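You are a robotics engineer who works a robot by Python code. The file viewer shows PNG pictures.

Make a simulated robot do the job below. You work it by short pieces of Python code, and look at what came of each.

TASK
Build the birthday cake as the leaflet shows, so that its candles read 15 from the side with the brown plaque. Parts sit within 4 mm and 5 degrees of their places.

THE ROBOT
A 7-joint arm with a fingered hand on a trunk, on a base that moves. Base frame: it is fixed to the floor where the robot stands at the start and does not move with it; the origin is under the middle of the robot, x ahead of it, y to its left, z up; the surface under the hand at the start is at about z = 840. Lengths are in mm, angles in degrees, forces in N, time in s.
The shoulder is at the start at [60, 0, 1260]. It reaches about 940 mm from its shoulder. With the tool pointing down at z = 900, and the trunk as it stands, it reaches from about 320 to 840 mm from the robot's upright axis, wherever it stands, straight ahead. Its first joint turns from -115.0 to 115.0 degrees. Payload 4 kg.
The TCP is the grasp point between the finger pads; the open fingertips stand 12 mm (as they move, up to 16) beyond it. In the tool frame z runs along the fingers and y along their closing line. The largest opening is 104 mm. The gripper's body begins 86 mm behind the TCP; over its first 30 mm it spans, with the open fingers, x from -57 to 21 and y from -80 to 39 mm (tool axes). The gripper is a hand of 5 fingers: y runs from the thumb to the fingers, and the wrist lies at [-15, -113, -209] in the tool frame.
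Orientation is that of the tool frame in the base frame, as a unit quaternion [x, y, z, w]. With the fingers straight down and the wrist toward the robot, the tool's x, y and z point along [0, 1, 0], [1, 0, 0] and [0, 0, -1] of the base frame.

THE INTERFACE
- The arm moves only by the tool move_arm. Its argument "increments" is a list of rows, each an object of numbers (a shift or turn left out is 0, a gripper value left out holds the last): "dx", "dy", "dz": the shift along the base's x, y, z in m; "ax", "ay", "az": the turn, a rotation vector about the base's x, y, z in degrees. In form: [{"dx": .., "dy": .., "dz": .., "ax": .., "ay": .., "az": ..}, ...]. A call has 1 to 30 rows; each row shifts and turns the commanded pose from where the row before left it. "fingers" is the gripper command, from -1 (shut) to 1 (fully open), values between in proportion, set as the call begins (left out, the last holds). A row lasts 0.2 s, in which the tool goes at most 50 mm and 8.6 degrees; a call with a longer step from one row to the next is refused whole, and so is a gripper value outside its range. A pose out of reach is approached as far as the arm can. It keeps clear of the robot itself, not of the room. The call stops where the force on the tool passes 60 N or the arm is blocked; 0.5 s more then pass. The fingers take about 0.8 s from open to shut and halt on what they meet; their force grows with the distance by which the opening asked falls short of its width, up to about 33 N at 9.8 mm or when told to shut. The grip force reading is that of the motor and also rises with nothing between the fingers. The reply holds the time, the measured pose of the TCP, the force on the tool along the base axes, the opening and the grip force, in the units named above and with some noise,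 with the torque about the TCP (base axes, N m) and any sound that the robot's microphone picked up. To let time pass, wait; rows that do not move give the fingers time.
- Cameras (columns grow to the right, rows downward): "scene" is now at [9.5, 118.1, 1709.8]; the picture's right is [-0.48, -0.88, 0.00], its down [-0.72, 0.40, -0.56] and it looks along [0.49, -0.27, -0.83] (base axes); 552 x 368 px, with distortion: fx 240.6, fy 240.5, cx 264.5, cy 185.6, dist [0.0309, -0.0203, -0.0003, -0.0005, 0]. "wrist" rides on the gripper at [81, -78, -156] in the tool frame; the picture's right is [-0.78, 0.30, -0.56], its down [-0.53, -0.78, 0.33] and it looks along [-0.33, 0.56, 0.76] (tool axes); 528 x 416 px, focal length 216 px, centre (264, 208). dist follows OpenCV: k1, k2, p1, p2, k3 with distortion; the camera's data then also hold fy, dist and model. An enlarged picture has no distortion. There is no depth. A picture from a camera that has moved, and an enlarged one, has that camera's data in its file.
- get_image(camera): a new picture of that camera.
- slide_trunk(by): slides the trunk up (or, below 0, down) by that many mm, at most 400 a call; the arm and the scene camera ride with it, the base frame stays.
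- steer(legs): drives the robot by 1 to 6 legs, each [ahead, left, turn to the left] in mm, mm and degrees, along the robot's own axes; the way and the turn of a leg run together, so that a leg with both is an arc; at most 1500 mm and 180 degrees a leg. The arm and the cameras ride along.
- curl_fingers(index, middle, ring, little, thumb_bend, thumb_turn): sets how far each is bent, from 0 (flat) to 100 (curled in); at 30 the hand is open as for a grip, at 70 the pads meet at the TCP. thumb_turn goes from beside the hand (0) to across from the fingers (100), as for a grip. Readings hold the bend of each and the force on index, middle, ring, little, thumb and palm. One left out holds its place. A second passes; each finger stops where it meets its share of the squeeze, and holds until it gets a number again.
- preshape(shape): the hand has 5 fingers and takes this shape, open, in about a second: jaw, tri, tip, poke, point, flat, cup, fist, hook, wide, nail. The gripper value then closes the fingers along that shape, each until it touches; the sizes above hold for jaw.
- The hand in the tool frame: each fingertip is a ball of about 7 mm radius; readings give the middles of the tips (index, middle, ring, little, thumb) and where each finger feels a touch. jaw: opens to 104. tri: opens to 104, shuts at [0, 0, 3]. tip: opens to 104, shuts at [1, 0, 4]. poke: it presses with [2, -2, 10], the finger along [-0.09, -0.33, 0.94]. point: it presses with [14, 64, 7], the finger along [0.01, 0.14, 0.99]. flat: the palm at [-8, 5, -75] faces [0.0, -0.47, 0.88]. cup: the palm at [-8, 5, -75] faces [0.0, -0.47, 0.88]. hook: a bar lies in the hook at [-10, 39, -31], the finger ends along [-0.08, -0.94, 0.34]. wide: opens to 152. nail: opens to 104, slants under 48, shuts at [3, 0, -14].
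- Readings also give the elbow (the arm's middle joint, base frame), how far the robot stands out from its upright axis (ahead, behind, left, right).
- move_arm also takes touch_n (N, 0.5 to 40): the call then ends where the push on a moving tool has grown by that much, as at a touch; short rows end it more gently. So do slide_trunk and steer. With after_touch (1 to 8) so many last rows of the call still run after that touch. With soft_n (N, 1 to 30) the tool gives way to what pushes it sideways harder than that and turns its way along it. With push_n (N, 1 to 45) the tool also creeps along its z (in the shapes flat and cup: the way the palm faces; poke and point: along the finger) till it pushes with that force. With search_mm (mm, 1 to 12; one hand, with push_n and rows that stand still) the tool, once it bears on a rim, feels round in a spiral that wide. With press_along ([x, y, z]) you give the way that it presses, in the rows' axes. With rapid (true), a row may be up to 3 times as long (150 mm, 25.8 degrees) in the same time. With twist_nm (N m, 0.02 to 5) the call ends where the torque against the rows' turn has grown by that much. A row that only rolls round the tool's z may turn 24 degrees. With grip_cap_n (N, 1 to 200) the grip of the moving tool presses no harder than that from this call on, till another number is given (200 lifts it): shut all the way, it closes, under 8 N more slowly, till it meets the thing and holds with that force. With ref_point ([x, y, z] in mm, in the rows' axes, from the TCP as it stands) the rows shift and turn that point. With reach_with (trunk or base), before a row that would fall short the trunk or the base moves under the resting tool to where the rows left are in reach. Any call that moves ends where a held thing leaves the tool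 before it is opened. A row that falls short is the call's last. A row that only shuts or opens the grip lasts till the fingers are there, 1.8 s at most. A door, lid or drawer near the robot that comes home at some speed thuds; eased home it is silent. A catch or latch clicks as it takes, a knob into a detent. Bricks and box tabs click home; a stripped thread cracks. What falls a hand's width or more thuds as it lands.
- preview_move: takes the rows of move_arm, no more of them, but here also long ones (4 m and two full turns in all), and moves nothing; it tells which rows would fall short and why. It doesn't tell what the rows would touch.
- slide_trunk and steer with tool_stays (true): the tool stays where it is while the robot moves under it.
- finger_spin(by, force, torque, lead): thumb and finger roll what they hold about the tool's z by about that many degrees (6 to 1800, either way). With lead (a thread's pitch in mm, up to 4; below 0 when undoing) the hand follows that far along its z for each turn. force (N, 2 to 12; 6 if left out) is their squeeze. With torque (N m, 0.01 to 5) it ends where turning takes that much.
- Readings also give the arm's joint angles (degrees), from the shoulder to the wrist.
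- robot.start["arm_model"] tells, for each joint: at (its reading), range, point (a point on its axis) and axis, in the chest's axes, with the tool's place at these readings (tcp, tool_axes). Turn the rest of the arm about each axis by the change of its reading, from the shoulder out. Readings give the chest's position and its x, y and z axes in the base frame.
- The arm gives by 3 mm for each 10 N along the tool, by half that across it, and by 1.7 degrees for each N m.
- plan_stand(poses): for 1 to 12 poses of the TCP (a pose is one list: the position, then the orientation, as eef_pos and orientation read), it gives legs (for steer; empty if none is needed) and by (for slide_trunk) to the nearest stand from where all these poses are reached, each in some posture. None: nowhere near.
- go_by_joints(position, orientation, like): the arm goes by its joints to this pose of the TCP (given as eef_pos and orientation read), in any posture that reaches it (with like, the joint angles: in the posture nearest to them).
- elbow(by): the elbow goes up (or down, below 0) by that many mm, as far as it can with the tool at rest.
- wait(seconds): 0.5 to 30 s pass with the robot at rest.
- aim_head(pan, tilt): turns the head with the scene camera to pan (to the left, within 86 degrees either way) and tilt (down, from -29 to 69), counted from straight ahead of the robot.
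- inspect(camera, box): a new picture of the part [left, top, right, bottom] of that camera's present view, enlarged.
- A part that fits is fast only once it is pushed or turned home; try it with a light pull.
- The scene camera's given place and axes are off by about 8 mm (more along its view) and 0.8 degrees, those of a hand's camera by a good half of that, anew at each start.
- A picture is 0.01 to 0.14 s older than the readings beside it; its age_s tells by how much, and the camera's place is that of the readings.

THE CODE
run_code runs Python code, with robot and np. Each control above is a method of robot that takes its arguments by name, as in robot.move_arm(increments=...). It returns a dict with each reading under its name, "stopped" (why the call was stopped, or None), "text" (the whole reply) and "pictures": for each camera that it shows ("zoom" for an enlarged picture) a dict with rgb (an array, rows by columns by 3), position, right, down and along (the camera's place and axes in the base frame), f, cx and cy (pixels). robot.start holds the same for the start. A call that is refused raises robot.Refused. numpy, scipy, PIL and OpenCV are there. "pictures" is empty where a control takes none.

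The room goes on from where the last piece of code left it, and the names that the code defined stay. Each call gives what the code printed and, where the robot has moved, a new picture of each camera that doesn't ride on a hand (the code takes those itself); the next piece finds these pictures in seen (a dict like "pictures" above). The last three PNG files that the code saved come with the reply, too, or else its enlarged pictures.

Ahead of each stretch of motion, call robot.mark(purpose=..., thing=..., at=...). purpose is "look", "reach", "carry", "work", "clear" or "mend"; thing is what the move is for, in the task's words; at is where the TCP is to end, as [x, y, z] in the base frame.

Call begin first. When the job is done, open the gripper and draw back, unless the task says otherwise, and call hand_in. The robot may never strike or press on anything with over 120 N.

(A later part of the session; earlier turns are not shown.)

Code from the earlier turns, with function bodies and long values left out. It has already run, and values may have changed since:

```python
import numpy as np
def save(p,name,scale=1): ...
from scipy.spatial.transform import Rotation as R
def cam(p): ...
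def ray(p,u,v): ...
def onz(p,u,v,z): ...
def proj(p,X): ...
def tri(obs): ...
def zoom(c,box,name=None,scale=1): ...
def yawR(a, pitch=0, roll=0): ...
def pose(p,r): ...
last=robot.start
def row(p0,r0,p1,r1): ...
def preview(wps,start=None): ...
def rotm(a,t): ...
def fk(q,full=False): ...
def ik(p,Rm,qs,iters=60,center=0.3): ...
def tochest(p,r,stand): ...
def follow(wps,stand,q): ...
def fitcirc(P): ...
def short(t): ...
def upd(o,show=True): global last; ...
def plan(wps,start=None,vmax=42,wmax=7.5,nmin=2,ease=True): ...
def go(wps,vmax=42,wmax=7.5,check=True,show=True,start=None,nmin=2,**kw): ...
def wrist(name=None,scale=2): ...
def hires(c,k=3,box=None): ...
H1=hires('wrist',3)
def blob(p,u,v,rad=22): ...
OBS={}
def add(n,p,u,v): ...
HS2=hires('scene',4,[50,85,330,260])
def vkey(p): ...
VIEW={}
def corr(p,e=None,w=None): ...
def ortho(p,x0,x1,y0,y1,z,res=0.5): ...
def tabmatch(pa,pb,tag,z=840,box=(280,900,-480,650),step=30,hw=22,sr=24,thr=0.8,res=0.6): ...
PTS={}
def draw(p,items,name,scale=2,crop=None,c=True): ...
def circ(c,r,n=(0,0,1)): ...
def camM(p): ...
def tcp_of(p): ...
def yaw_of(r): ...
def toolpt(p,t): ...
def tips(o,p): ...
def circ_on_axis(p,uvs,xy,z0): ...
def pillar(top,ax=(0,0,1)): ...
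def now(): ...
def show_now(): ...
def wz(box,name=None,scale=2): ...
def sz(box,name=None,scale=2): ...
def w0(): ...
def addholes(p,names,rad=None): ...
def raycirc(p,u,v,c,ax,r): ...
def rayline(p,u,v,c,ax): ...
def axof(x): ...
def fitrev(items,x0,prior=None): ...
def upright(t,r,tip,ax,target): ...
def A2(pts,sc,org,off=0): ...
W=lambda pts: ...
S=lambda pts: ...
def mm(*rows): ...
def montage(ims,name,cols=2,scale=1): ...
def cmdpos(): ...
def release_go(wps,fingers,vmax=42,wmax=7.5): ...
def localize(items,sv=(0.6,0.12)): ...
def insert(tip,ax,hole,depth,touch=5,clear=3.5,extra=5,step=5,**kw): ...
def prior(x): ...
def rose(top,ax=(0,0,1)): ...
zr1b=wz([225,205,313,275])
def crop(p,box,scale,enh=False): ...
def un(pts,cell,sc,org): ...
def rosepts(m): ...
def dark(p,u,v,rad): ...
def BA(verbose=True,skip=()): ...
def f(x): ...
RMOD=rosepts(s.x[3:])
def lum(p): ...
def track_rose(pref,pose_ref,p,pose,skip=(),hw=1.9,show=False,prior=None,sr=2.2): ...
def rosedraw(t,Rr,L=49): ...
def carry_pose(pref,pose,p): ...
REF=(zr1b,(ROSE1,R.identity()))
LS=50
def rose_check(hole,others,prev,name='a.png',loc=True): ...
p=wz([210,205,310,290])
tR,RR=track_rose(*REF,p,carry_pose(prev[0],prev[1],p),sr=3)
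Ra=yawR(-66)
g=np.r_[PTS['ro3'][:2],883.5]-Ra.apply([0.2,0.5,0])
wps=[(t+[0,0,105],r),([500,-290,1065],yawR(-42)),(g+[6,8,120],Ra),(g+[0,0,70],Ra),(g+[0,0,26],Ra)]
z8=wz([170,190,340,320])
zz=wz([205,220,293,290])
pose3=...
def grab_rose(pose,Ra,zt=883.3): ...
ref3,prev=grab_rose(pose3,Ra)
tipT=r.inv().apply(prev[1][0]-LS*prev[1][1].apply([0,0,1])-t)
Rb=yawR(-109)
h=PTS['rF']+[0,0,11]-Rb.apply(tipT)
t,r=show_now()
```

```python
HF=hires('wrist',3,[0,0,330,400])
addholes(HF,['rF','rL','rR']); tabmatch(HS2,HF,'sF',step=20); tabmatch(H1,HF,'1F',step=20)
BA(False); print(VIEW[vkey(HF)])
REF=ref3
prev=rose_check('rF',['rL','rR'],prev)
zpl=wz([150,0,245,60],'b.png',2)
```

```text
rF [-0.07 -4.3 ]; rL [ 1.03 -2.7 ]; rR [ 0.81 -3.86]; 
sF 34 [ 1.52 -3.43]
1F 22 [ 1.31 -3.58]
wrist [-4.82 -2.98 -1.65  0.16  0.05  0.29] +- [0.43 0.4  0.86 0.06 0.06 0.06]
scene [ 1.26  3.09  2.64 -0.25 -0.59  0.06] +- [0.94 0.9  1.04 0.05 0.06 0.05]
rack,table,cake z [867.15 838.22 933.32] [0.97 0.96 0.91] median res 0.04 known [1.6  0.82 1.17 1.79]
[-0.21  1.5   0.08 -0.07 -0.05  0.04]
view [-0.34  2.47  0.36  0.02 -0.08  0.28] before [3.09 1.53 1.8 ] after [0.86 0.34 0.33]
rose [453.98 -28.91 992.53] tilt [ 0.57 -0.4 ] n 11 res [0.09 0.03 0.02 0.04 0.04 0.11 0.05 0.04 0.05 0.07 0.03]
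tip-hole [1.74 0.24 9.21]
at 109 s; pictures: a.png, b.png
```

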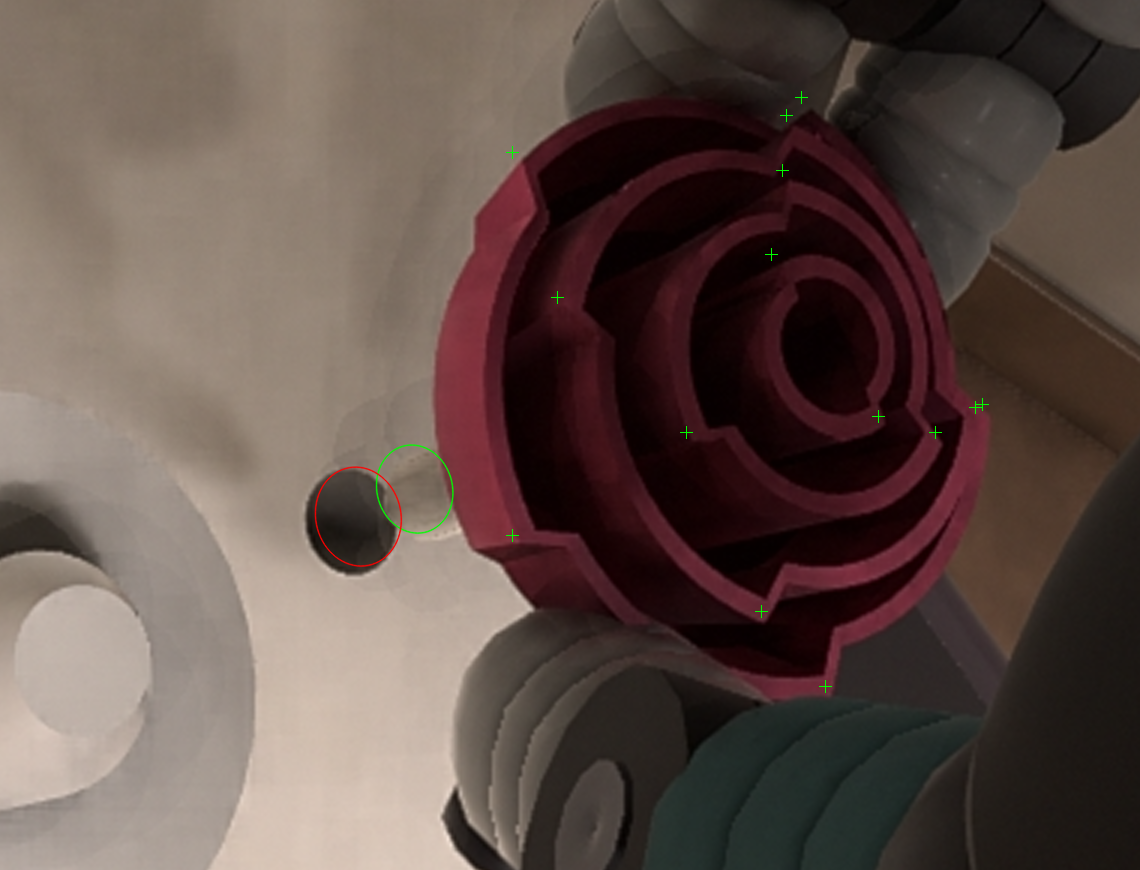

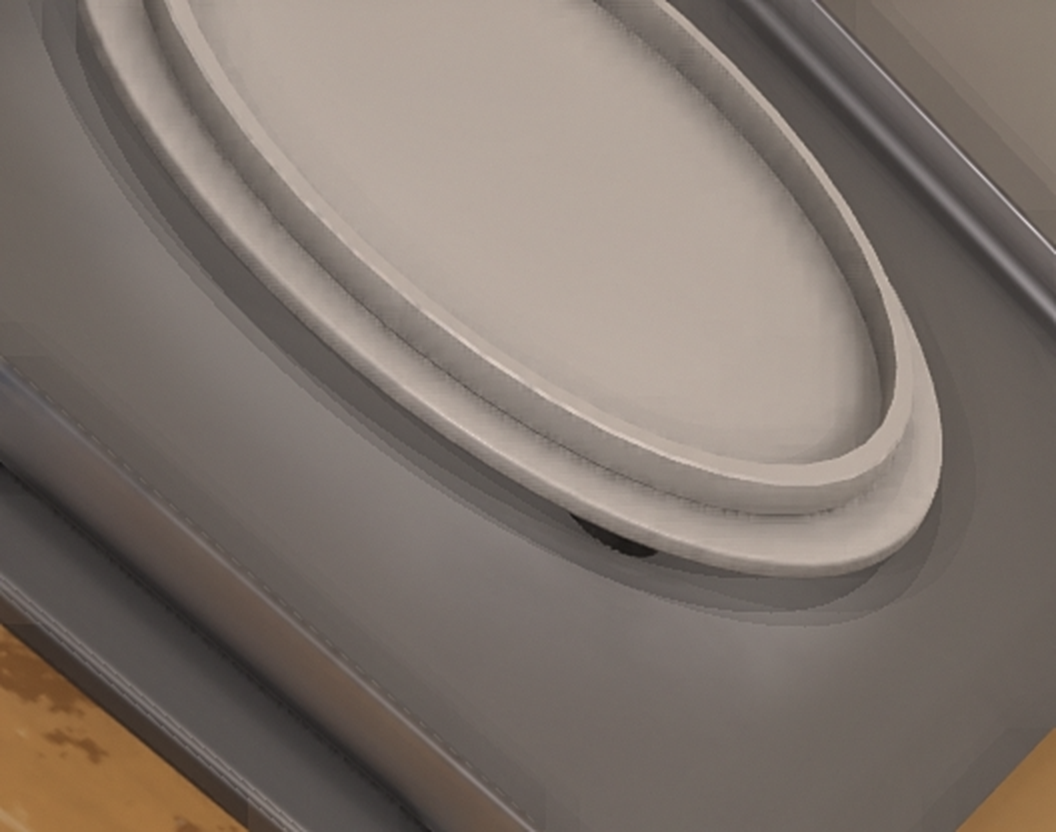

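```python
_corr=corr
def corr(p,e=None,w=None):
    if p.get('frozen'): return p
    return _corr(p,e,w)
def freeze(p): q=dict(corr(p)); q['frozen']=True; return q
OBS['rF']=[o for o in OBS['rF'] if vkey(o[0])!=vkey(HF)]
BA(False); print(VIEW[vkey(HF)])
Q={n[3:]:PTS[n] for n in PTS if n.startswith('r1_')}
ROSE1=np.mean([Q[n]-RMOD[n] for n in Q],0); REF1=(freeze(zr1b),(ROSE1,R.identity()))
up=lambda t_,Rn:list(Rn.apply([0,0,1])[:2]/0.01)
pb=freeze(ref3[0]); REF=(pb,track_rose(*REF1,pb,ref3[1],sr=3,prior=up))
p=prev[0]; tR,RR=track_rose(*REF,p,prev[1],sr=3); ax=RR.apply([0,0,1]); print('tip-hole',tR-ax*LS-PTS['rF'])
draw(p,rosedraw(tR,RR,48)+[(circ(PTS['rF'],3.5),(255,0,0))],'a.png',4,[120,100,420,350]);
```

```text
wrist [-4.87 -3.1  -1.63  0.15  0.05  0.28] +- [0.42 0.4  0.85 0.06 0.06 0.06]
scene [ 1.1   3.03  2.58 -0.25 -0.59  0.05] +- [0.94 0.89 1.03 0.05 0.06 0.05]
rack,table,cake z [867.12 838.16 933.27] [0.96 0.94 0.9 ] median res 0.04 known [1.53 0.88 1.05 1.67]
[-0.15  1.4   0.06 -0.09 -0.06  0.02]
rose [ 338.74 -489.06  892.05] tilt [ 0.09 -0.03] n 10 res [0.03 0.01 0.02 0.04 0.02 0.02 0.01 0.03 0.02 0.01]
rose [453.08 -29.34 992.47] tilt [ 0.69 -0.74] n 11 res [0.07 0.03 0.01 0.08 0.03 0.08 0.04 0.01 0.05 0.05 0.02]
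tip-hole [ 0.63 -0.01  9.2 ]
at 109 s; pictures: a.png
```

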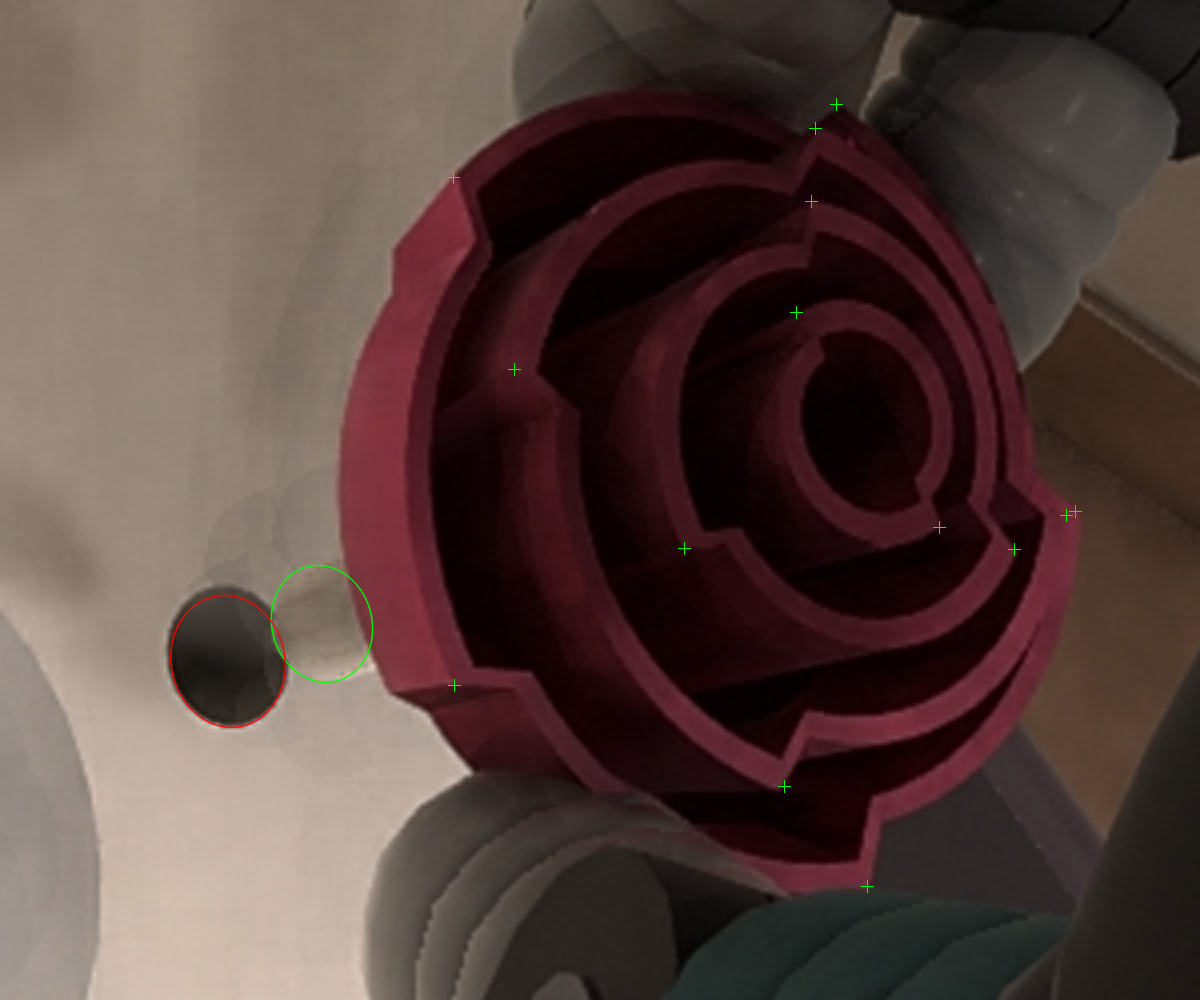

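```python
zpl2=wz([140,0,250,70]); prev=(freeze(p),(tR,RR))
def rose_check(hole,others,prev,name='a.png'):
    p=wz([210,205,310,290]); zl=wz([0,100,330,400])
    localize([(zl,n) for n in others],sv=(1.2,0.12))
    tR,RR=track_rose(*REF,p,carry_pose(prev[0],prev[1],p),sr=3); ax=RR.apply([0,0,1])
    print('tip-hole',tR-ax*LS-PTS[hole]); draw(p,rosedraw(tR,RR,48)+[(circ(PTS[hole],3.5),(255,0,0))],name,4,[120,100,420,350])
    return freeze(p),(tR,RR)
t,r=now(); tn,rn=upright(t,r,tR-ax*LS,ax,PTS['rF']+[0,0,3])
go([(tn,rn)],vmax=5,wmax=1); show_now()
prev=rose_check('rF',['rL','rR'],prev)
```

```text
t 109.9 stop None pos [451.4, -26.2, 977.1] yaw -109.2 z-axis [ 0.01 -0.01 -1.  ] F [0.1, 0.7, -0.1] T [-0.01, -0.01, 0.01] w 25.8 gf 8.8 ff [5.3, 3.5, 0.0, 0.1, 7.7, 0.0] q [-18.  48.  -7. 105. 146. -53. -32.]
    touch [[5.8, 16.7, 4.3], [-6.2, 14.7, 2.8], None, None, [-0.1, -15.7, 2.0]]
now [451.63 -28.81 977.39] yaw -109.23 tilt [ 0.36 -0.84]
view [-0.18  0.8  -0.38  0.   -0.03 -0.05] before [1.03 0.89] after [0.02 0.02]
rose [451.07 -28.95 986.98] tilt [ 0.03 -0.12] n 10 res [0.06 0.03 0.04 0.03 0.08 0.03 0.02 0.05 0.04 0.02]
tip-hole [-0.8  -0.17  3.71]
at 110 s; pictures: scene, a.png
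```

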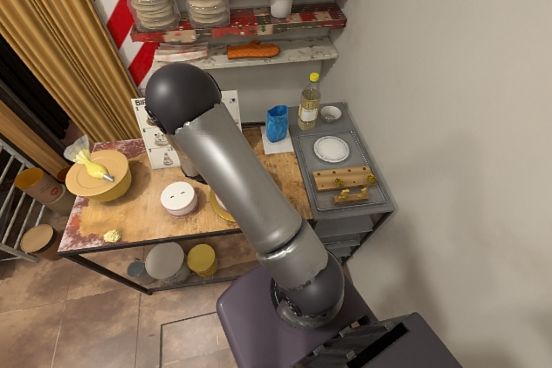

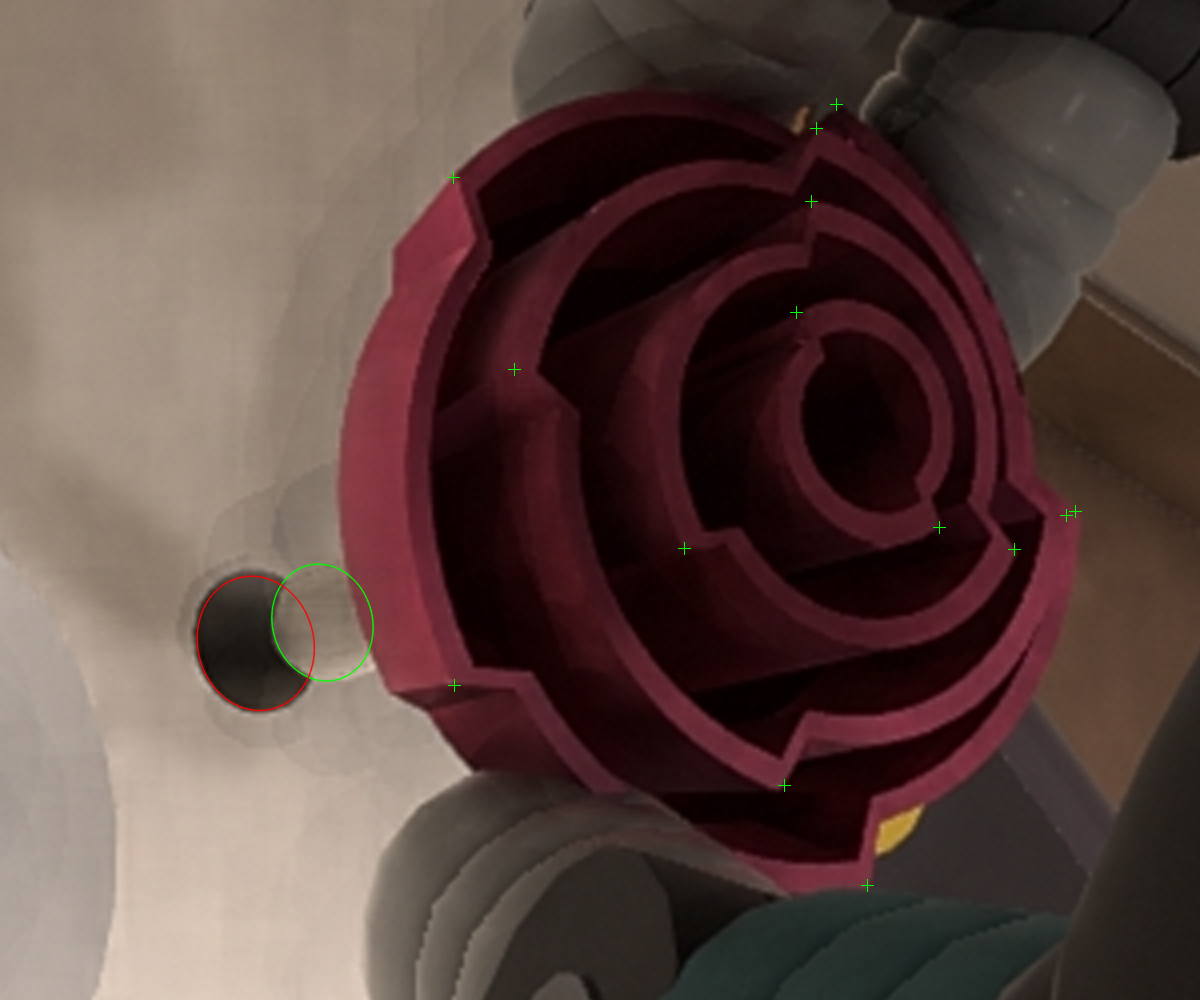

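```python
def rose_in(hole,prev):
    tR,RR=prev[1]; d=tR-RR.apply([0,0,LS])-PTS[hole]; L=d[2]+26
    rest=L-9.5; rows=[(-d[0],-d[1],-1.5),(0,0,-2),(0,0,-3)]+[(0,0,-rest/5)]*5+[(0,0,-2)]*3
    upd(robot.move_arm(increments=mm(*rows),touch_n=3.5)); show_now()
    p=wz([210,205,310,290]); tR,RR=track_rose(*REF,p,carry_pose(prev[0],prev[1],p),sr=3); print('top over hole',tR-PTS[hole])
    wz([150,160,350,320],'a.png',2)
rose_in('rF',prev)
zpl3=wz([150,0,260,70],'b.png',2)
```

```text
t 112.9 stop stopped in row 11: the force on the tool changed by as much as was asked; the commanded pose now lies on the row's line, as far along as the tool got pos [451.6, -26.7, 948.3] yaw -109.2 z-axis [ 0.01 -0.01 -1.  ] F [-0.3, -0.3, 0.6] T [-0.02, 0.0, 0.0] w 25.9 gf 9.5 ff [5.4, 4.1, 0.0, 0.1, 7.9, 0.0] q [-17.  52.  -6. 103. 145. -51. -30.]
    touch [[6.1, 16.4, 3.8], [-6.7, 14.4, 2.4], None, None, [-0.2, -16.1, 2.3]]
now [453.02 -28.31 948.29] yaw -109.21 tilt [ 0.35 -0.83]
rose [451.64 -29.57 956.9 ] tilt [ 2.15 -0.73] n 6 res [0.09 0.03 0.11 0.17 0.12 0.17]
top over hole [-0.21 -0.89 23.63]
at 113 s; pictures: scene, a.png, b.png
```

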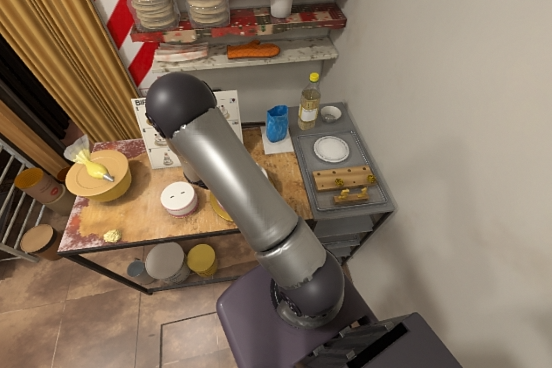

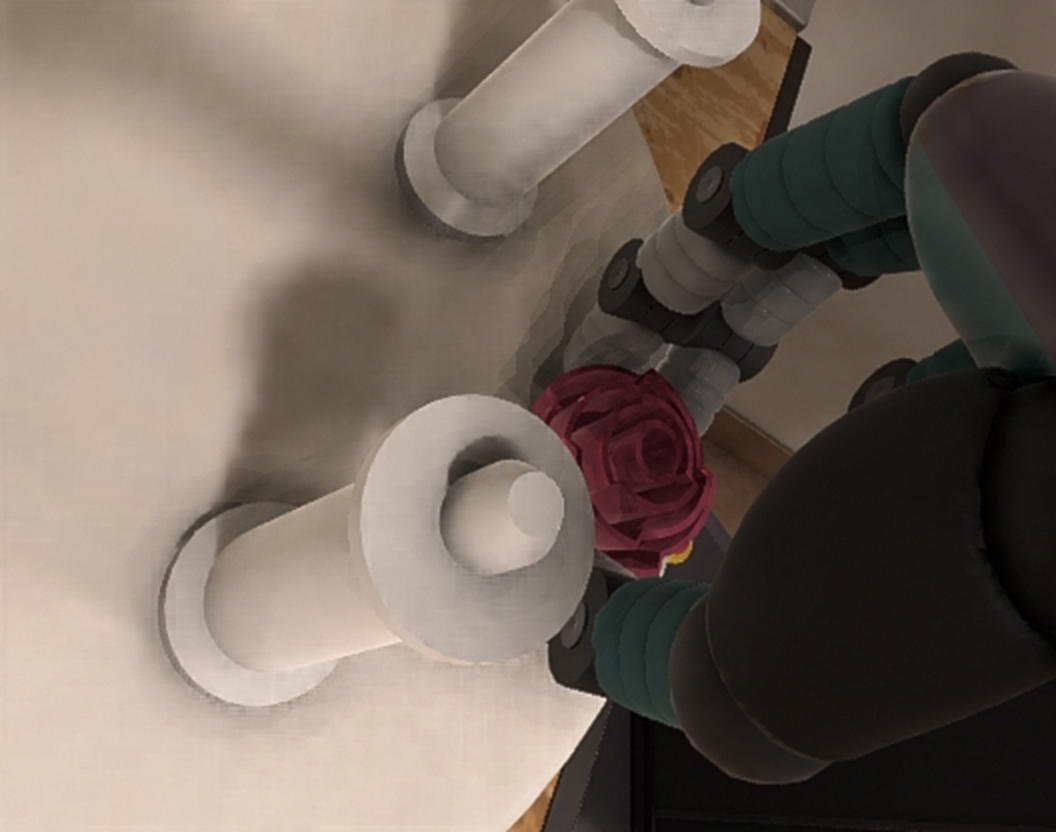

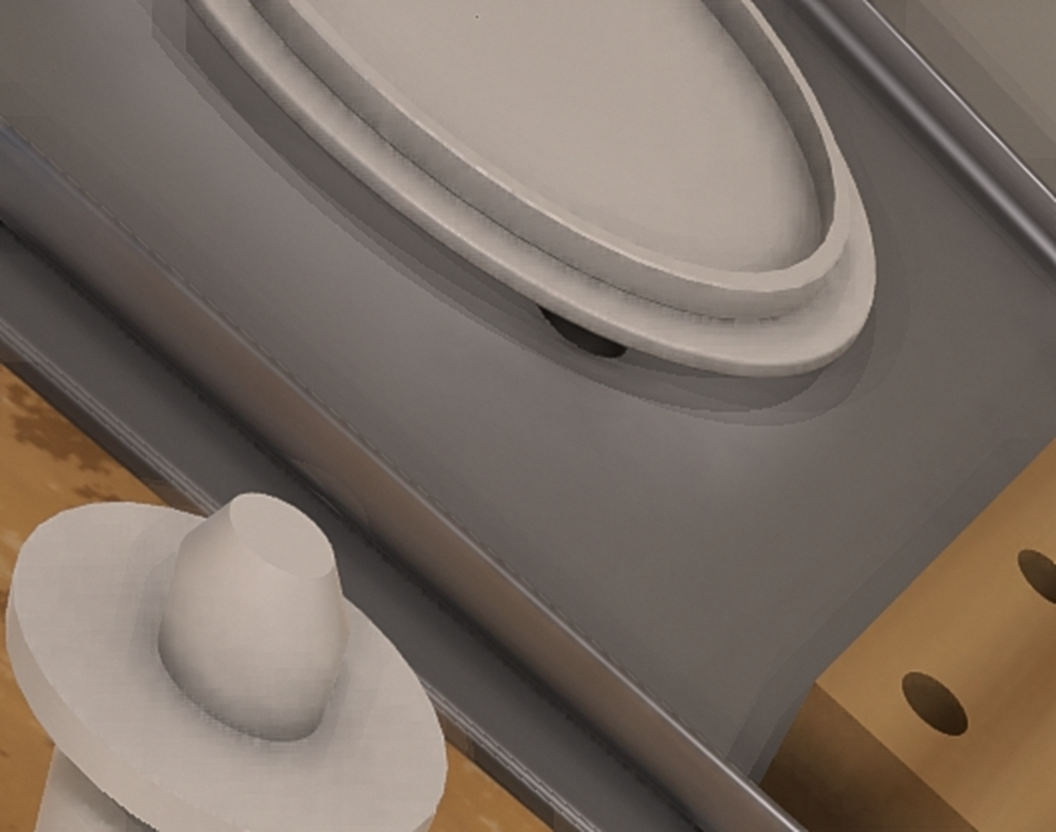

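```python
HG=hires('wrist',4,[100,0,340,200]); zsock=wz([170,0,258,69],'b.png',2.5); save(HG,'a.png')
```

```text
at 113 s; pictures: b.png, a.png
```

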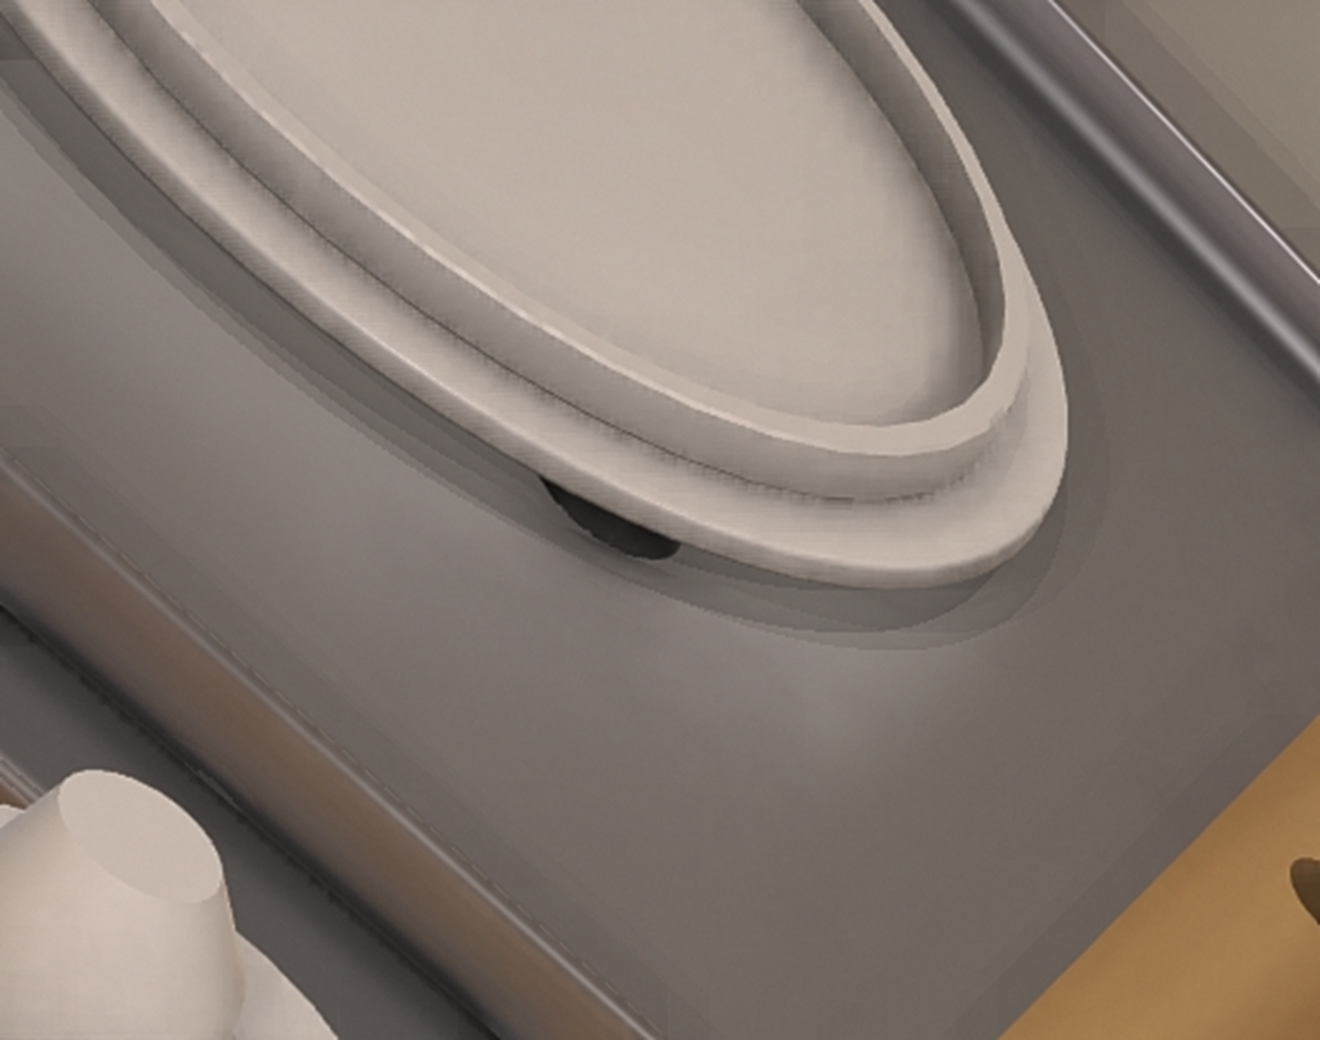

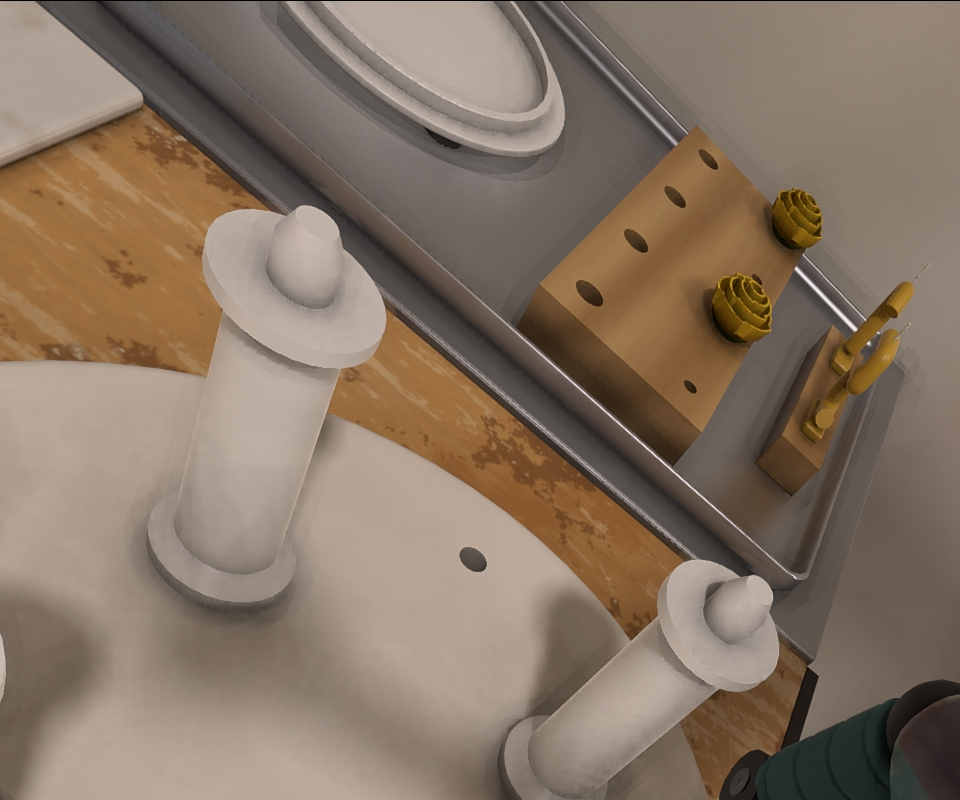

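```python
t,r=now()
Ra=yawR(-66); g=np.r_[PTS['ro2'][:2],883.5]-Ra.apply([0.2,0.5,0])
wps=[(t+[-2,1,45],r),([412,-35,1025],r),([358,-240,1020],yawR(-90)),(g+[0,3,95],Ra),(g+[0,0,26],Ra)]
Rb=yawR(71)
print(short(preview(wps+[(g,Ra),(g+[0,0,90],Ra),([450,-230,1075],yawR(-25)),([545,-30,1085],yawR(45)),([561,24,1070],Rb),([561,24,948],Rb)])))
robot.mark(purpose='clear',thing='pink rose',at=[float(x) for x in t+[0,0,45]])
upd(robot.move_arm(increments=[dict()],fingers=0.06))
robot.mark(purpose='reach',thing='yellow rose',at=[float(x) for x in g])
go(wps,start=(cmdpos(),r)); t,r=show_now(); print('cmd',cmdpos(),'aim',g, last['elbow'])
z8=wz([170,190,340,320]); s8=sz([205,140,275,200],'b.png')
zz=wz([205,220,293,290])
pose2=track_rose(*REF1,zz,(np.r_[PTS['ro2'][:2],893.3],R.identity()),sr=3,prior=lambda t_,Rn:list(Rn.apply([0,0,1])[:2]/0.01)+[(t_[2]-893.3)/0.7])
A=draw(z8,rosedraw(*pose2)+tips(last,z8),'a.png',2.5)
```

```text
every row is in reach
t 114.5 stop None pos [451.1, -27.0, 947.8] yaw -109.2 z-axis [ 0.01 -0.01 -1.  ] F [0.0, 0.6, 1.0] T [0.0, 0.03, 0.04] w 55.4 gf 0.3 ff [0.0, 0.0, 0.0, 0.0, 0.1, 0.0] q [-17.  52.  -7. 103. 145. -51. -29.]
t 119.3 stop None pos [363.9, -424.5, 911.2] yaw -65.9 z-axis [-0.  0. -1.] F [-0.7, 0.9, 0.7] T [0.03, 0.01, -0.02] w 55.4 gf 0.1 ff [0.1, 0.0, 0.0, 0.0, 0.1, 0.0] q [ 53.  57.  -0. 104.  23. -19. -12.]
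now [ 364.03 -424.15  911.65] yaw -65.90 tilt [0.09 0.22]
cmd [ 362.7  -424.31  909.05] aim [ 363.29 -423.92  883.5 ] [232.9, -232.9, 1451.6]
rose [ 362.92 -424.59  892.63] tilt [ 0.1  -0.24] n 11 res [0.01 0.03 0.03 0.03 0.04 0.02 0.03 0.   0.01 0.02 0.01]
at 119 s; pictures: scene, b.png, a.png
```

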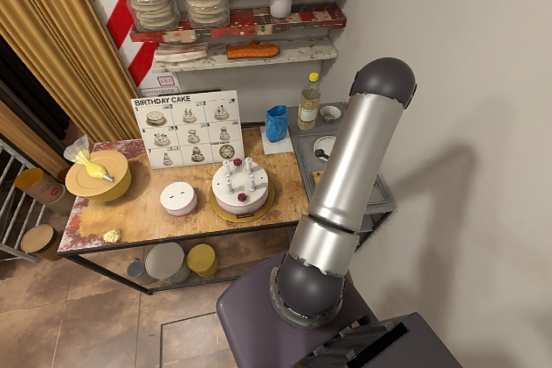

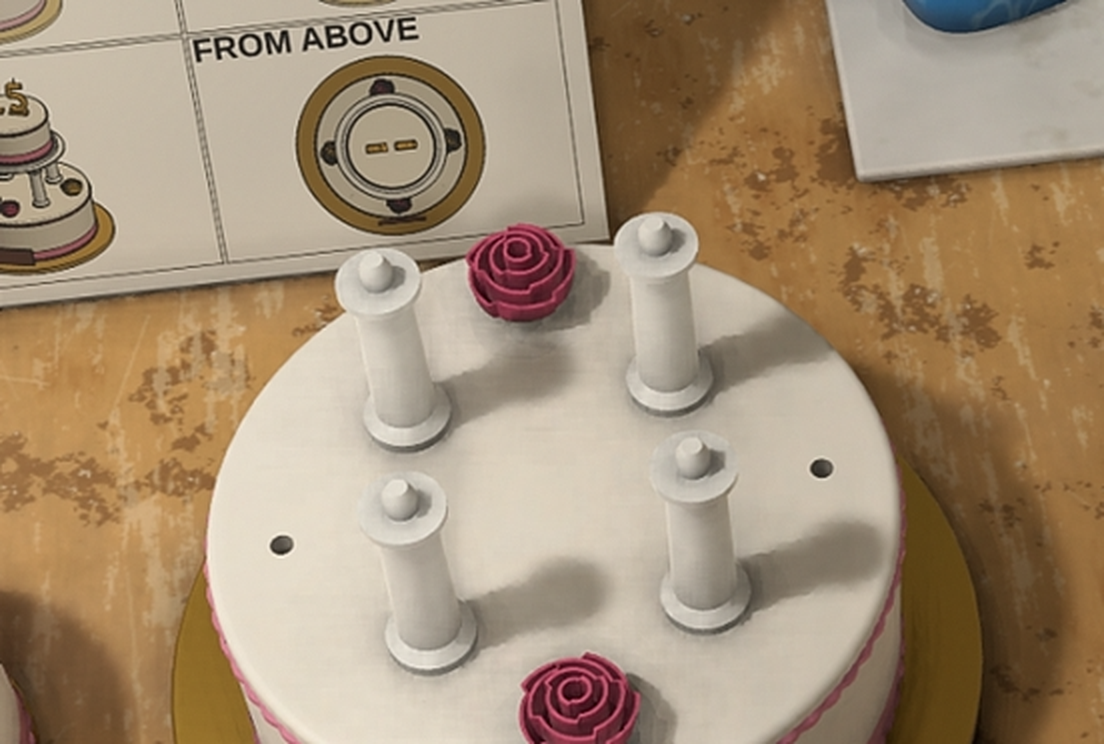

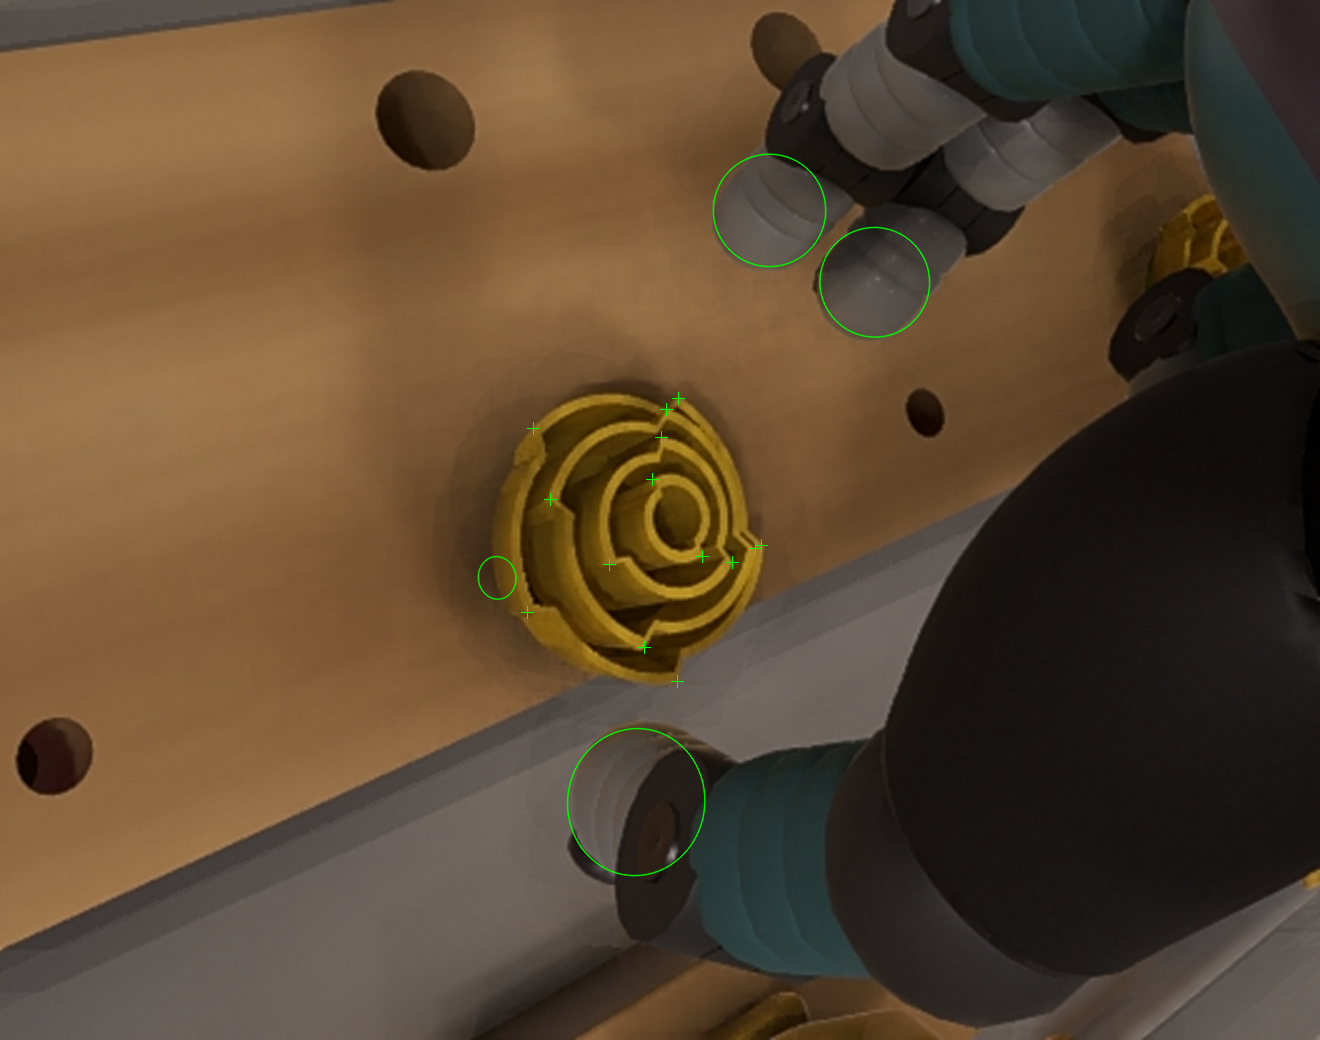

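```python
HR2=hires('wrist',3,[60,0,330,200])
def grab_rose(pose,Ra,dz=-10.5):
    g=pose[0]+[0,0,dz]-Ra.apply([0.2,0.5,0])
    t,r=now(); st=((t+cmdpos())/2,r)
    go([(g,Ra)],vmax=14,start=st); show_now()
    pb=freeze(wz([225,205,313,275])); poseb=track_rose(*REF1,pb,pose,sr=3,prior=up)
    upd(robot.move_arm(increments=[dict()],fingers=-0.6,grip_cap_n=9)); t,r=show_now(); print(last['fingertips'])
    pc=freeze(wz([225,205,313,275])); posec=track_rose(pb,poseb,pc,poseb,sr=3)
    return (pb,poseb),(pc,posec)
REF,prev=grab_rose(pose2,Ra)
assert min(last['finger forces'][0],last['finger forces'][1],last['finger forces'][4])>1.5
t,r=now(); tipT=r.inv().apply(prev[1][0]-LS*prev[1][1].apply([0,0,1])-t); print(tipT)
Rb=yawR(71); h=PTS['rL']+[0,0,11]-Rb.apply(tipT)
robot.mark(purpose='carry',thing='yellow rose',at=[float(h[0]),float(h[1]),948.])
wps=[(t+[0,0,50],r),(t+[20,45,125],yawR(-52)),([470,-190,1078],yawR(0)),([550,0,1082],yawR(62)),(h+[0,0,62],Rb),(h,Rb)]
print(len(plan(wps,wmax=8.3,vmax=46)))
go(wps,start=(cmdpos(),r),wmax=8.3,vmax=46)
t,r=show_now(); print('cmd',cmdpos(),h)
wrist('b.png',2);
```

```text
t 120.6 stop None pos [362.2, -424.4, 882.4] yaw -65.9 z-axis [-0.  0. -1.] F [-0.4, 0.0, -0.2] T [0.01, 0.04, 0.0] w 55.4 gf 0.0 ff [0.0, 0.1, 0.0, 0.1, 0.1, 0.1] q [ 54.  61.   1. 102.  22. -22. -11.]
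now [ 363.96 -425.49  882.56] yaw -65.95 tilt [0.09 0.15]
rose [ 363.93 -426.13  892.34] tilt [0.01 0.04] n 10 res [0.04 0.04 0.01 0.02 0.03 0.01 0.02 0.02 0.02 0.01]
t 122.0 stop None pos [362.2, -424.2, 882.1] yaw -65.9 z-axis [-0.  0. -1.] F [0.3, -0.4, 0.2] T [-0.01, -0.01, -0.02] w 26.5 gf 9.1 ff [5.0, 3.7, 0.0, 0.0, 8.7, 0.0] q [ 54.  62.   1. 102.  22. -22. -11.]
    touch [[5.8, 14.6, 3.1], [-5.8, 14.3, 2.6], None, None, [-0.2, -15.6, 1.5]]
now [ 363.98 -425.18  882.35] yaw -65.94 tilt [0.09 0.16]
[[9.8, 18.7, 4.3], [-9.1, 18.5, 4.5], [-25.4, -7.0, -61.0], [-35.2, -7.1, -67.0], [0.1, -21.3, 3.5]]
rose [ 364.27 -426.27  893.35] tilt [1.05 0.16] n 13 res [0.02 0.04 0.01 0.03 0.03 0.03 0.03 0.02 0.02 0.02 0.01 0.01 0.01]
[-1.17  0.93 38.99]
22
t 127.0 stop None pos [564.0, 24.2, 983.7] yaw 70.9 z-axis [-0.  0. -1.] F [-0.6, 0.0, -0.9] T [0.01, 0.02, -0.01] w 26.5 gf 9.0 ff [4.9, 3.9, 0.0, 0.0, 8.4, 0.1] q [ 48.  72.  58.  91. -28.  36. -68.]
    touch [[5.9, 15.1, 3.1], [-7.3, 13.9, 3.2], None, None, [0.2, -16.5, 2.2]]
now [559.08  23.77 982.81] yaw 71.02 tilt [-0.02  0.3 ]
cmd [560.44  23.15 983.3 ] [559.97  23.89 983.26]
at 127 s; pictures: scene, b.png
```

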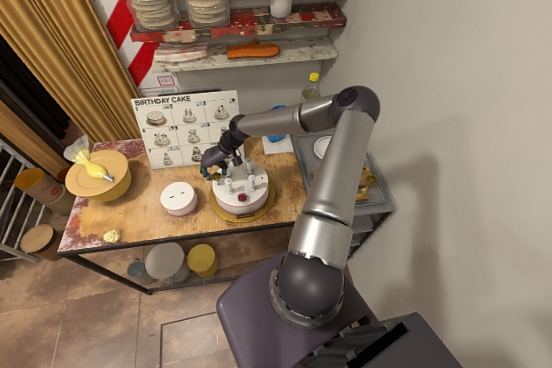

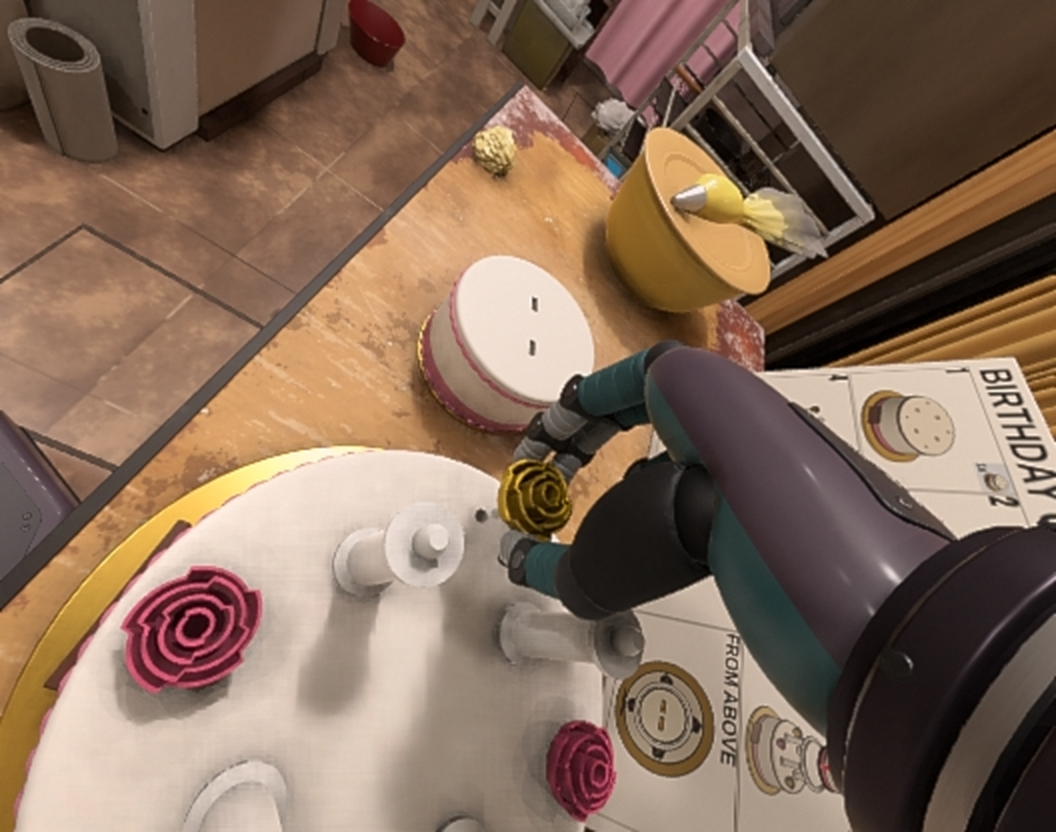

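```python
HL=hires('wrist',3,[0,60,330,416])
addholes(HL,['sL','sR']); p=wz([210,205,310,290]); addholes(p,['rL'])
tabmatch(HS2,HL,'sL',step=20); tabmatch(H1,HL,'1L',step=20)
BA(False); print(VIEW[vkey(HL)])
tR,RR=track_rose(*REF,p,carry_pose(prev[0],prev[1],p),sr=3); ax=RR.apply([0,0,1]); print('tip-hole',tR-ax*LS-PTS['rL'])
draw(p,rosedraw(tR,RR,48)+[(circ(PTS['rL'],3.5),(255,0,0))],'a.png',4,[120,100,420,350]); prev=(freeze(p),(tR,RR))
sz([200,150,250,190],'b.png',2);
```

```text
sL [-2.68  0.94]; sR [-2.68  0.93]; 
rL [-2.71  0.86]; 
sL 101 [-2.27 -0.02]
1L 12 [-2.46  0.21]
wrist [-4.37 -2.35 -1.42  0.12  0.02  0.3 ] +- [0.48 0.41 0.79 0.05 0.05 0.06]
scene [ 2.01  3.46  2.82 -0.26 -0.61  0.07] +- [0.89 0.88 1.04 0.05 0.05 0.05]
rack,table,cake z [867.03 838.16 933.19] [1.01 0.99 0.95] median res 0.05 known [2.04 0.86 1.98 2.57]
[ 1.15  0.44  0.16 -0.07 -0.03  0.06]
rose [561.23  23.39 994.02] tilt [-0.66  0.04] n 9 res [0.02 0.05 0.01 0.05 0.09 0.06 0.02 0.15 0.04]
tip-hole [ 1.3  -0.68 10.84]
at 127 s; pictures: a.png, b.png
```

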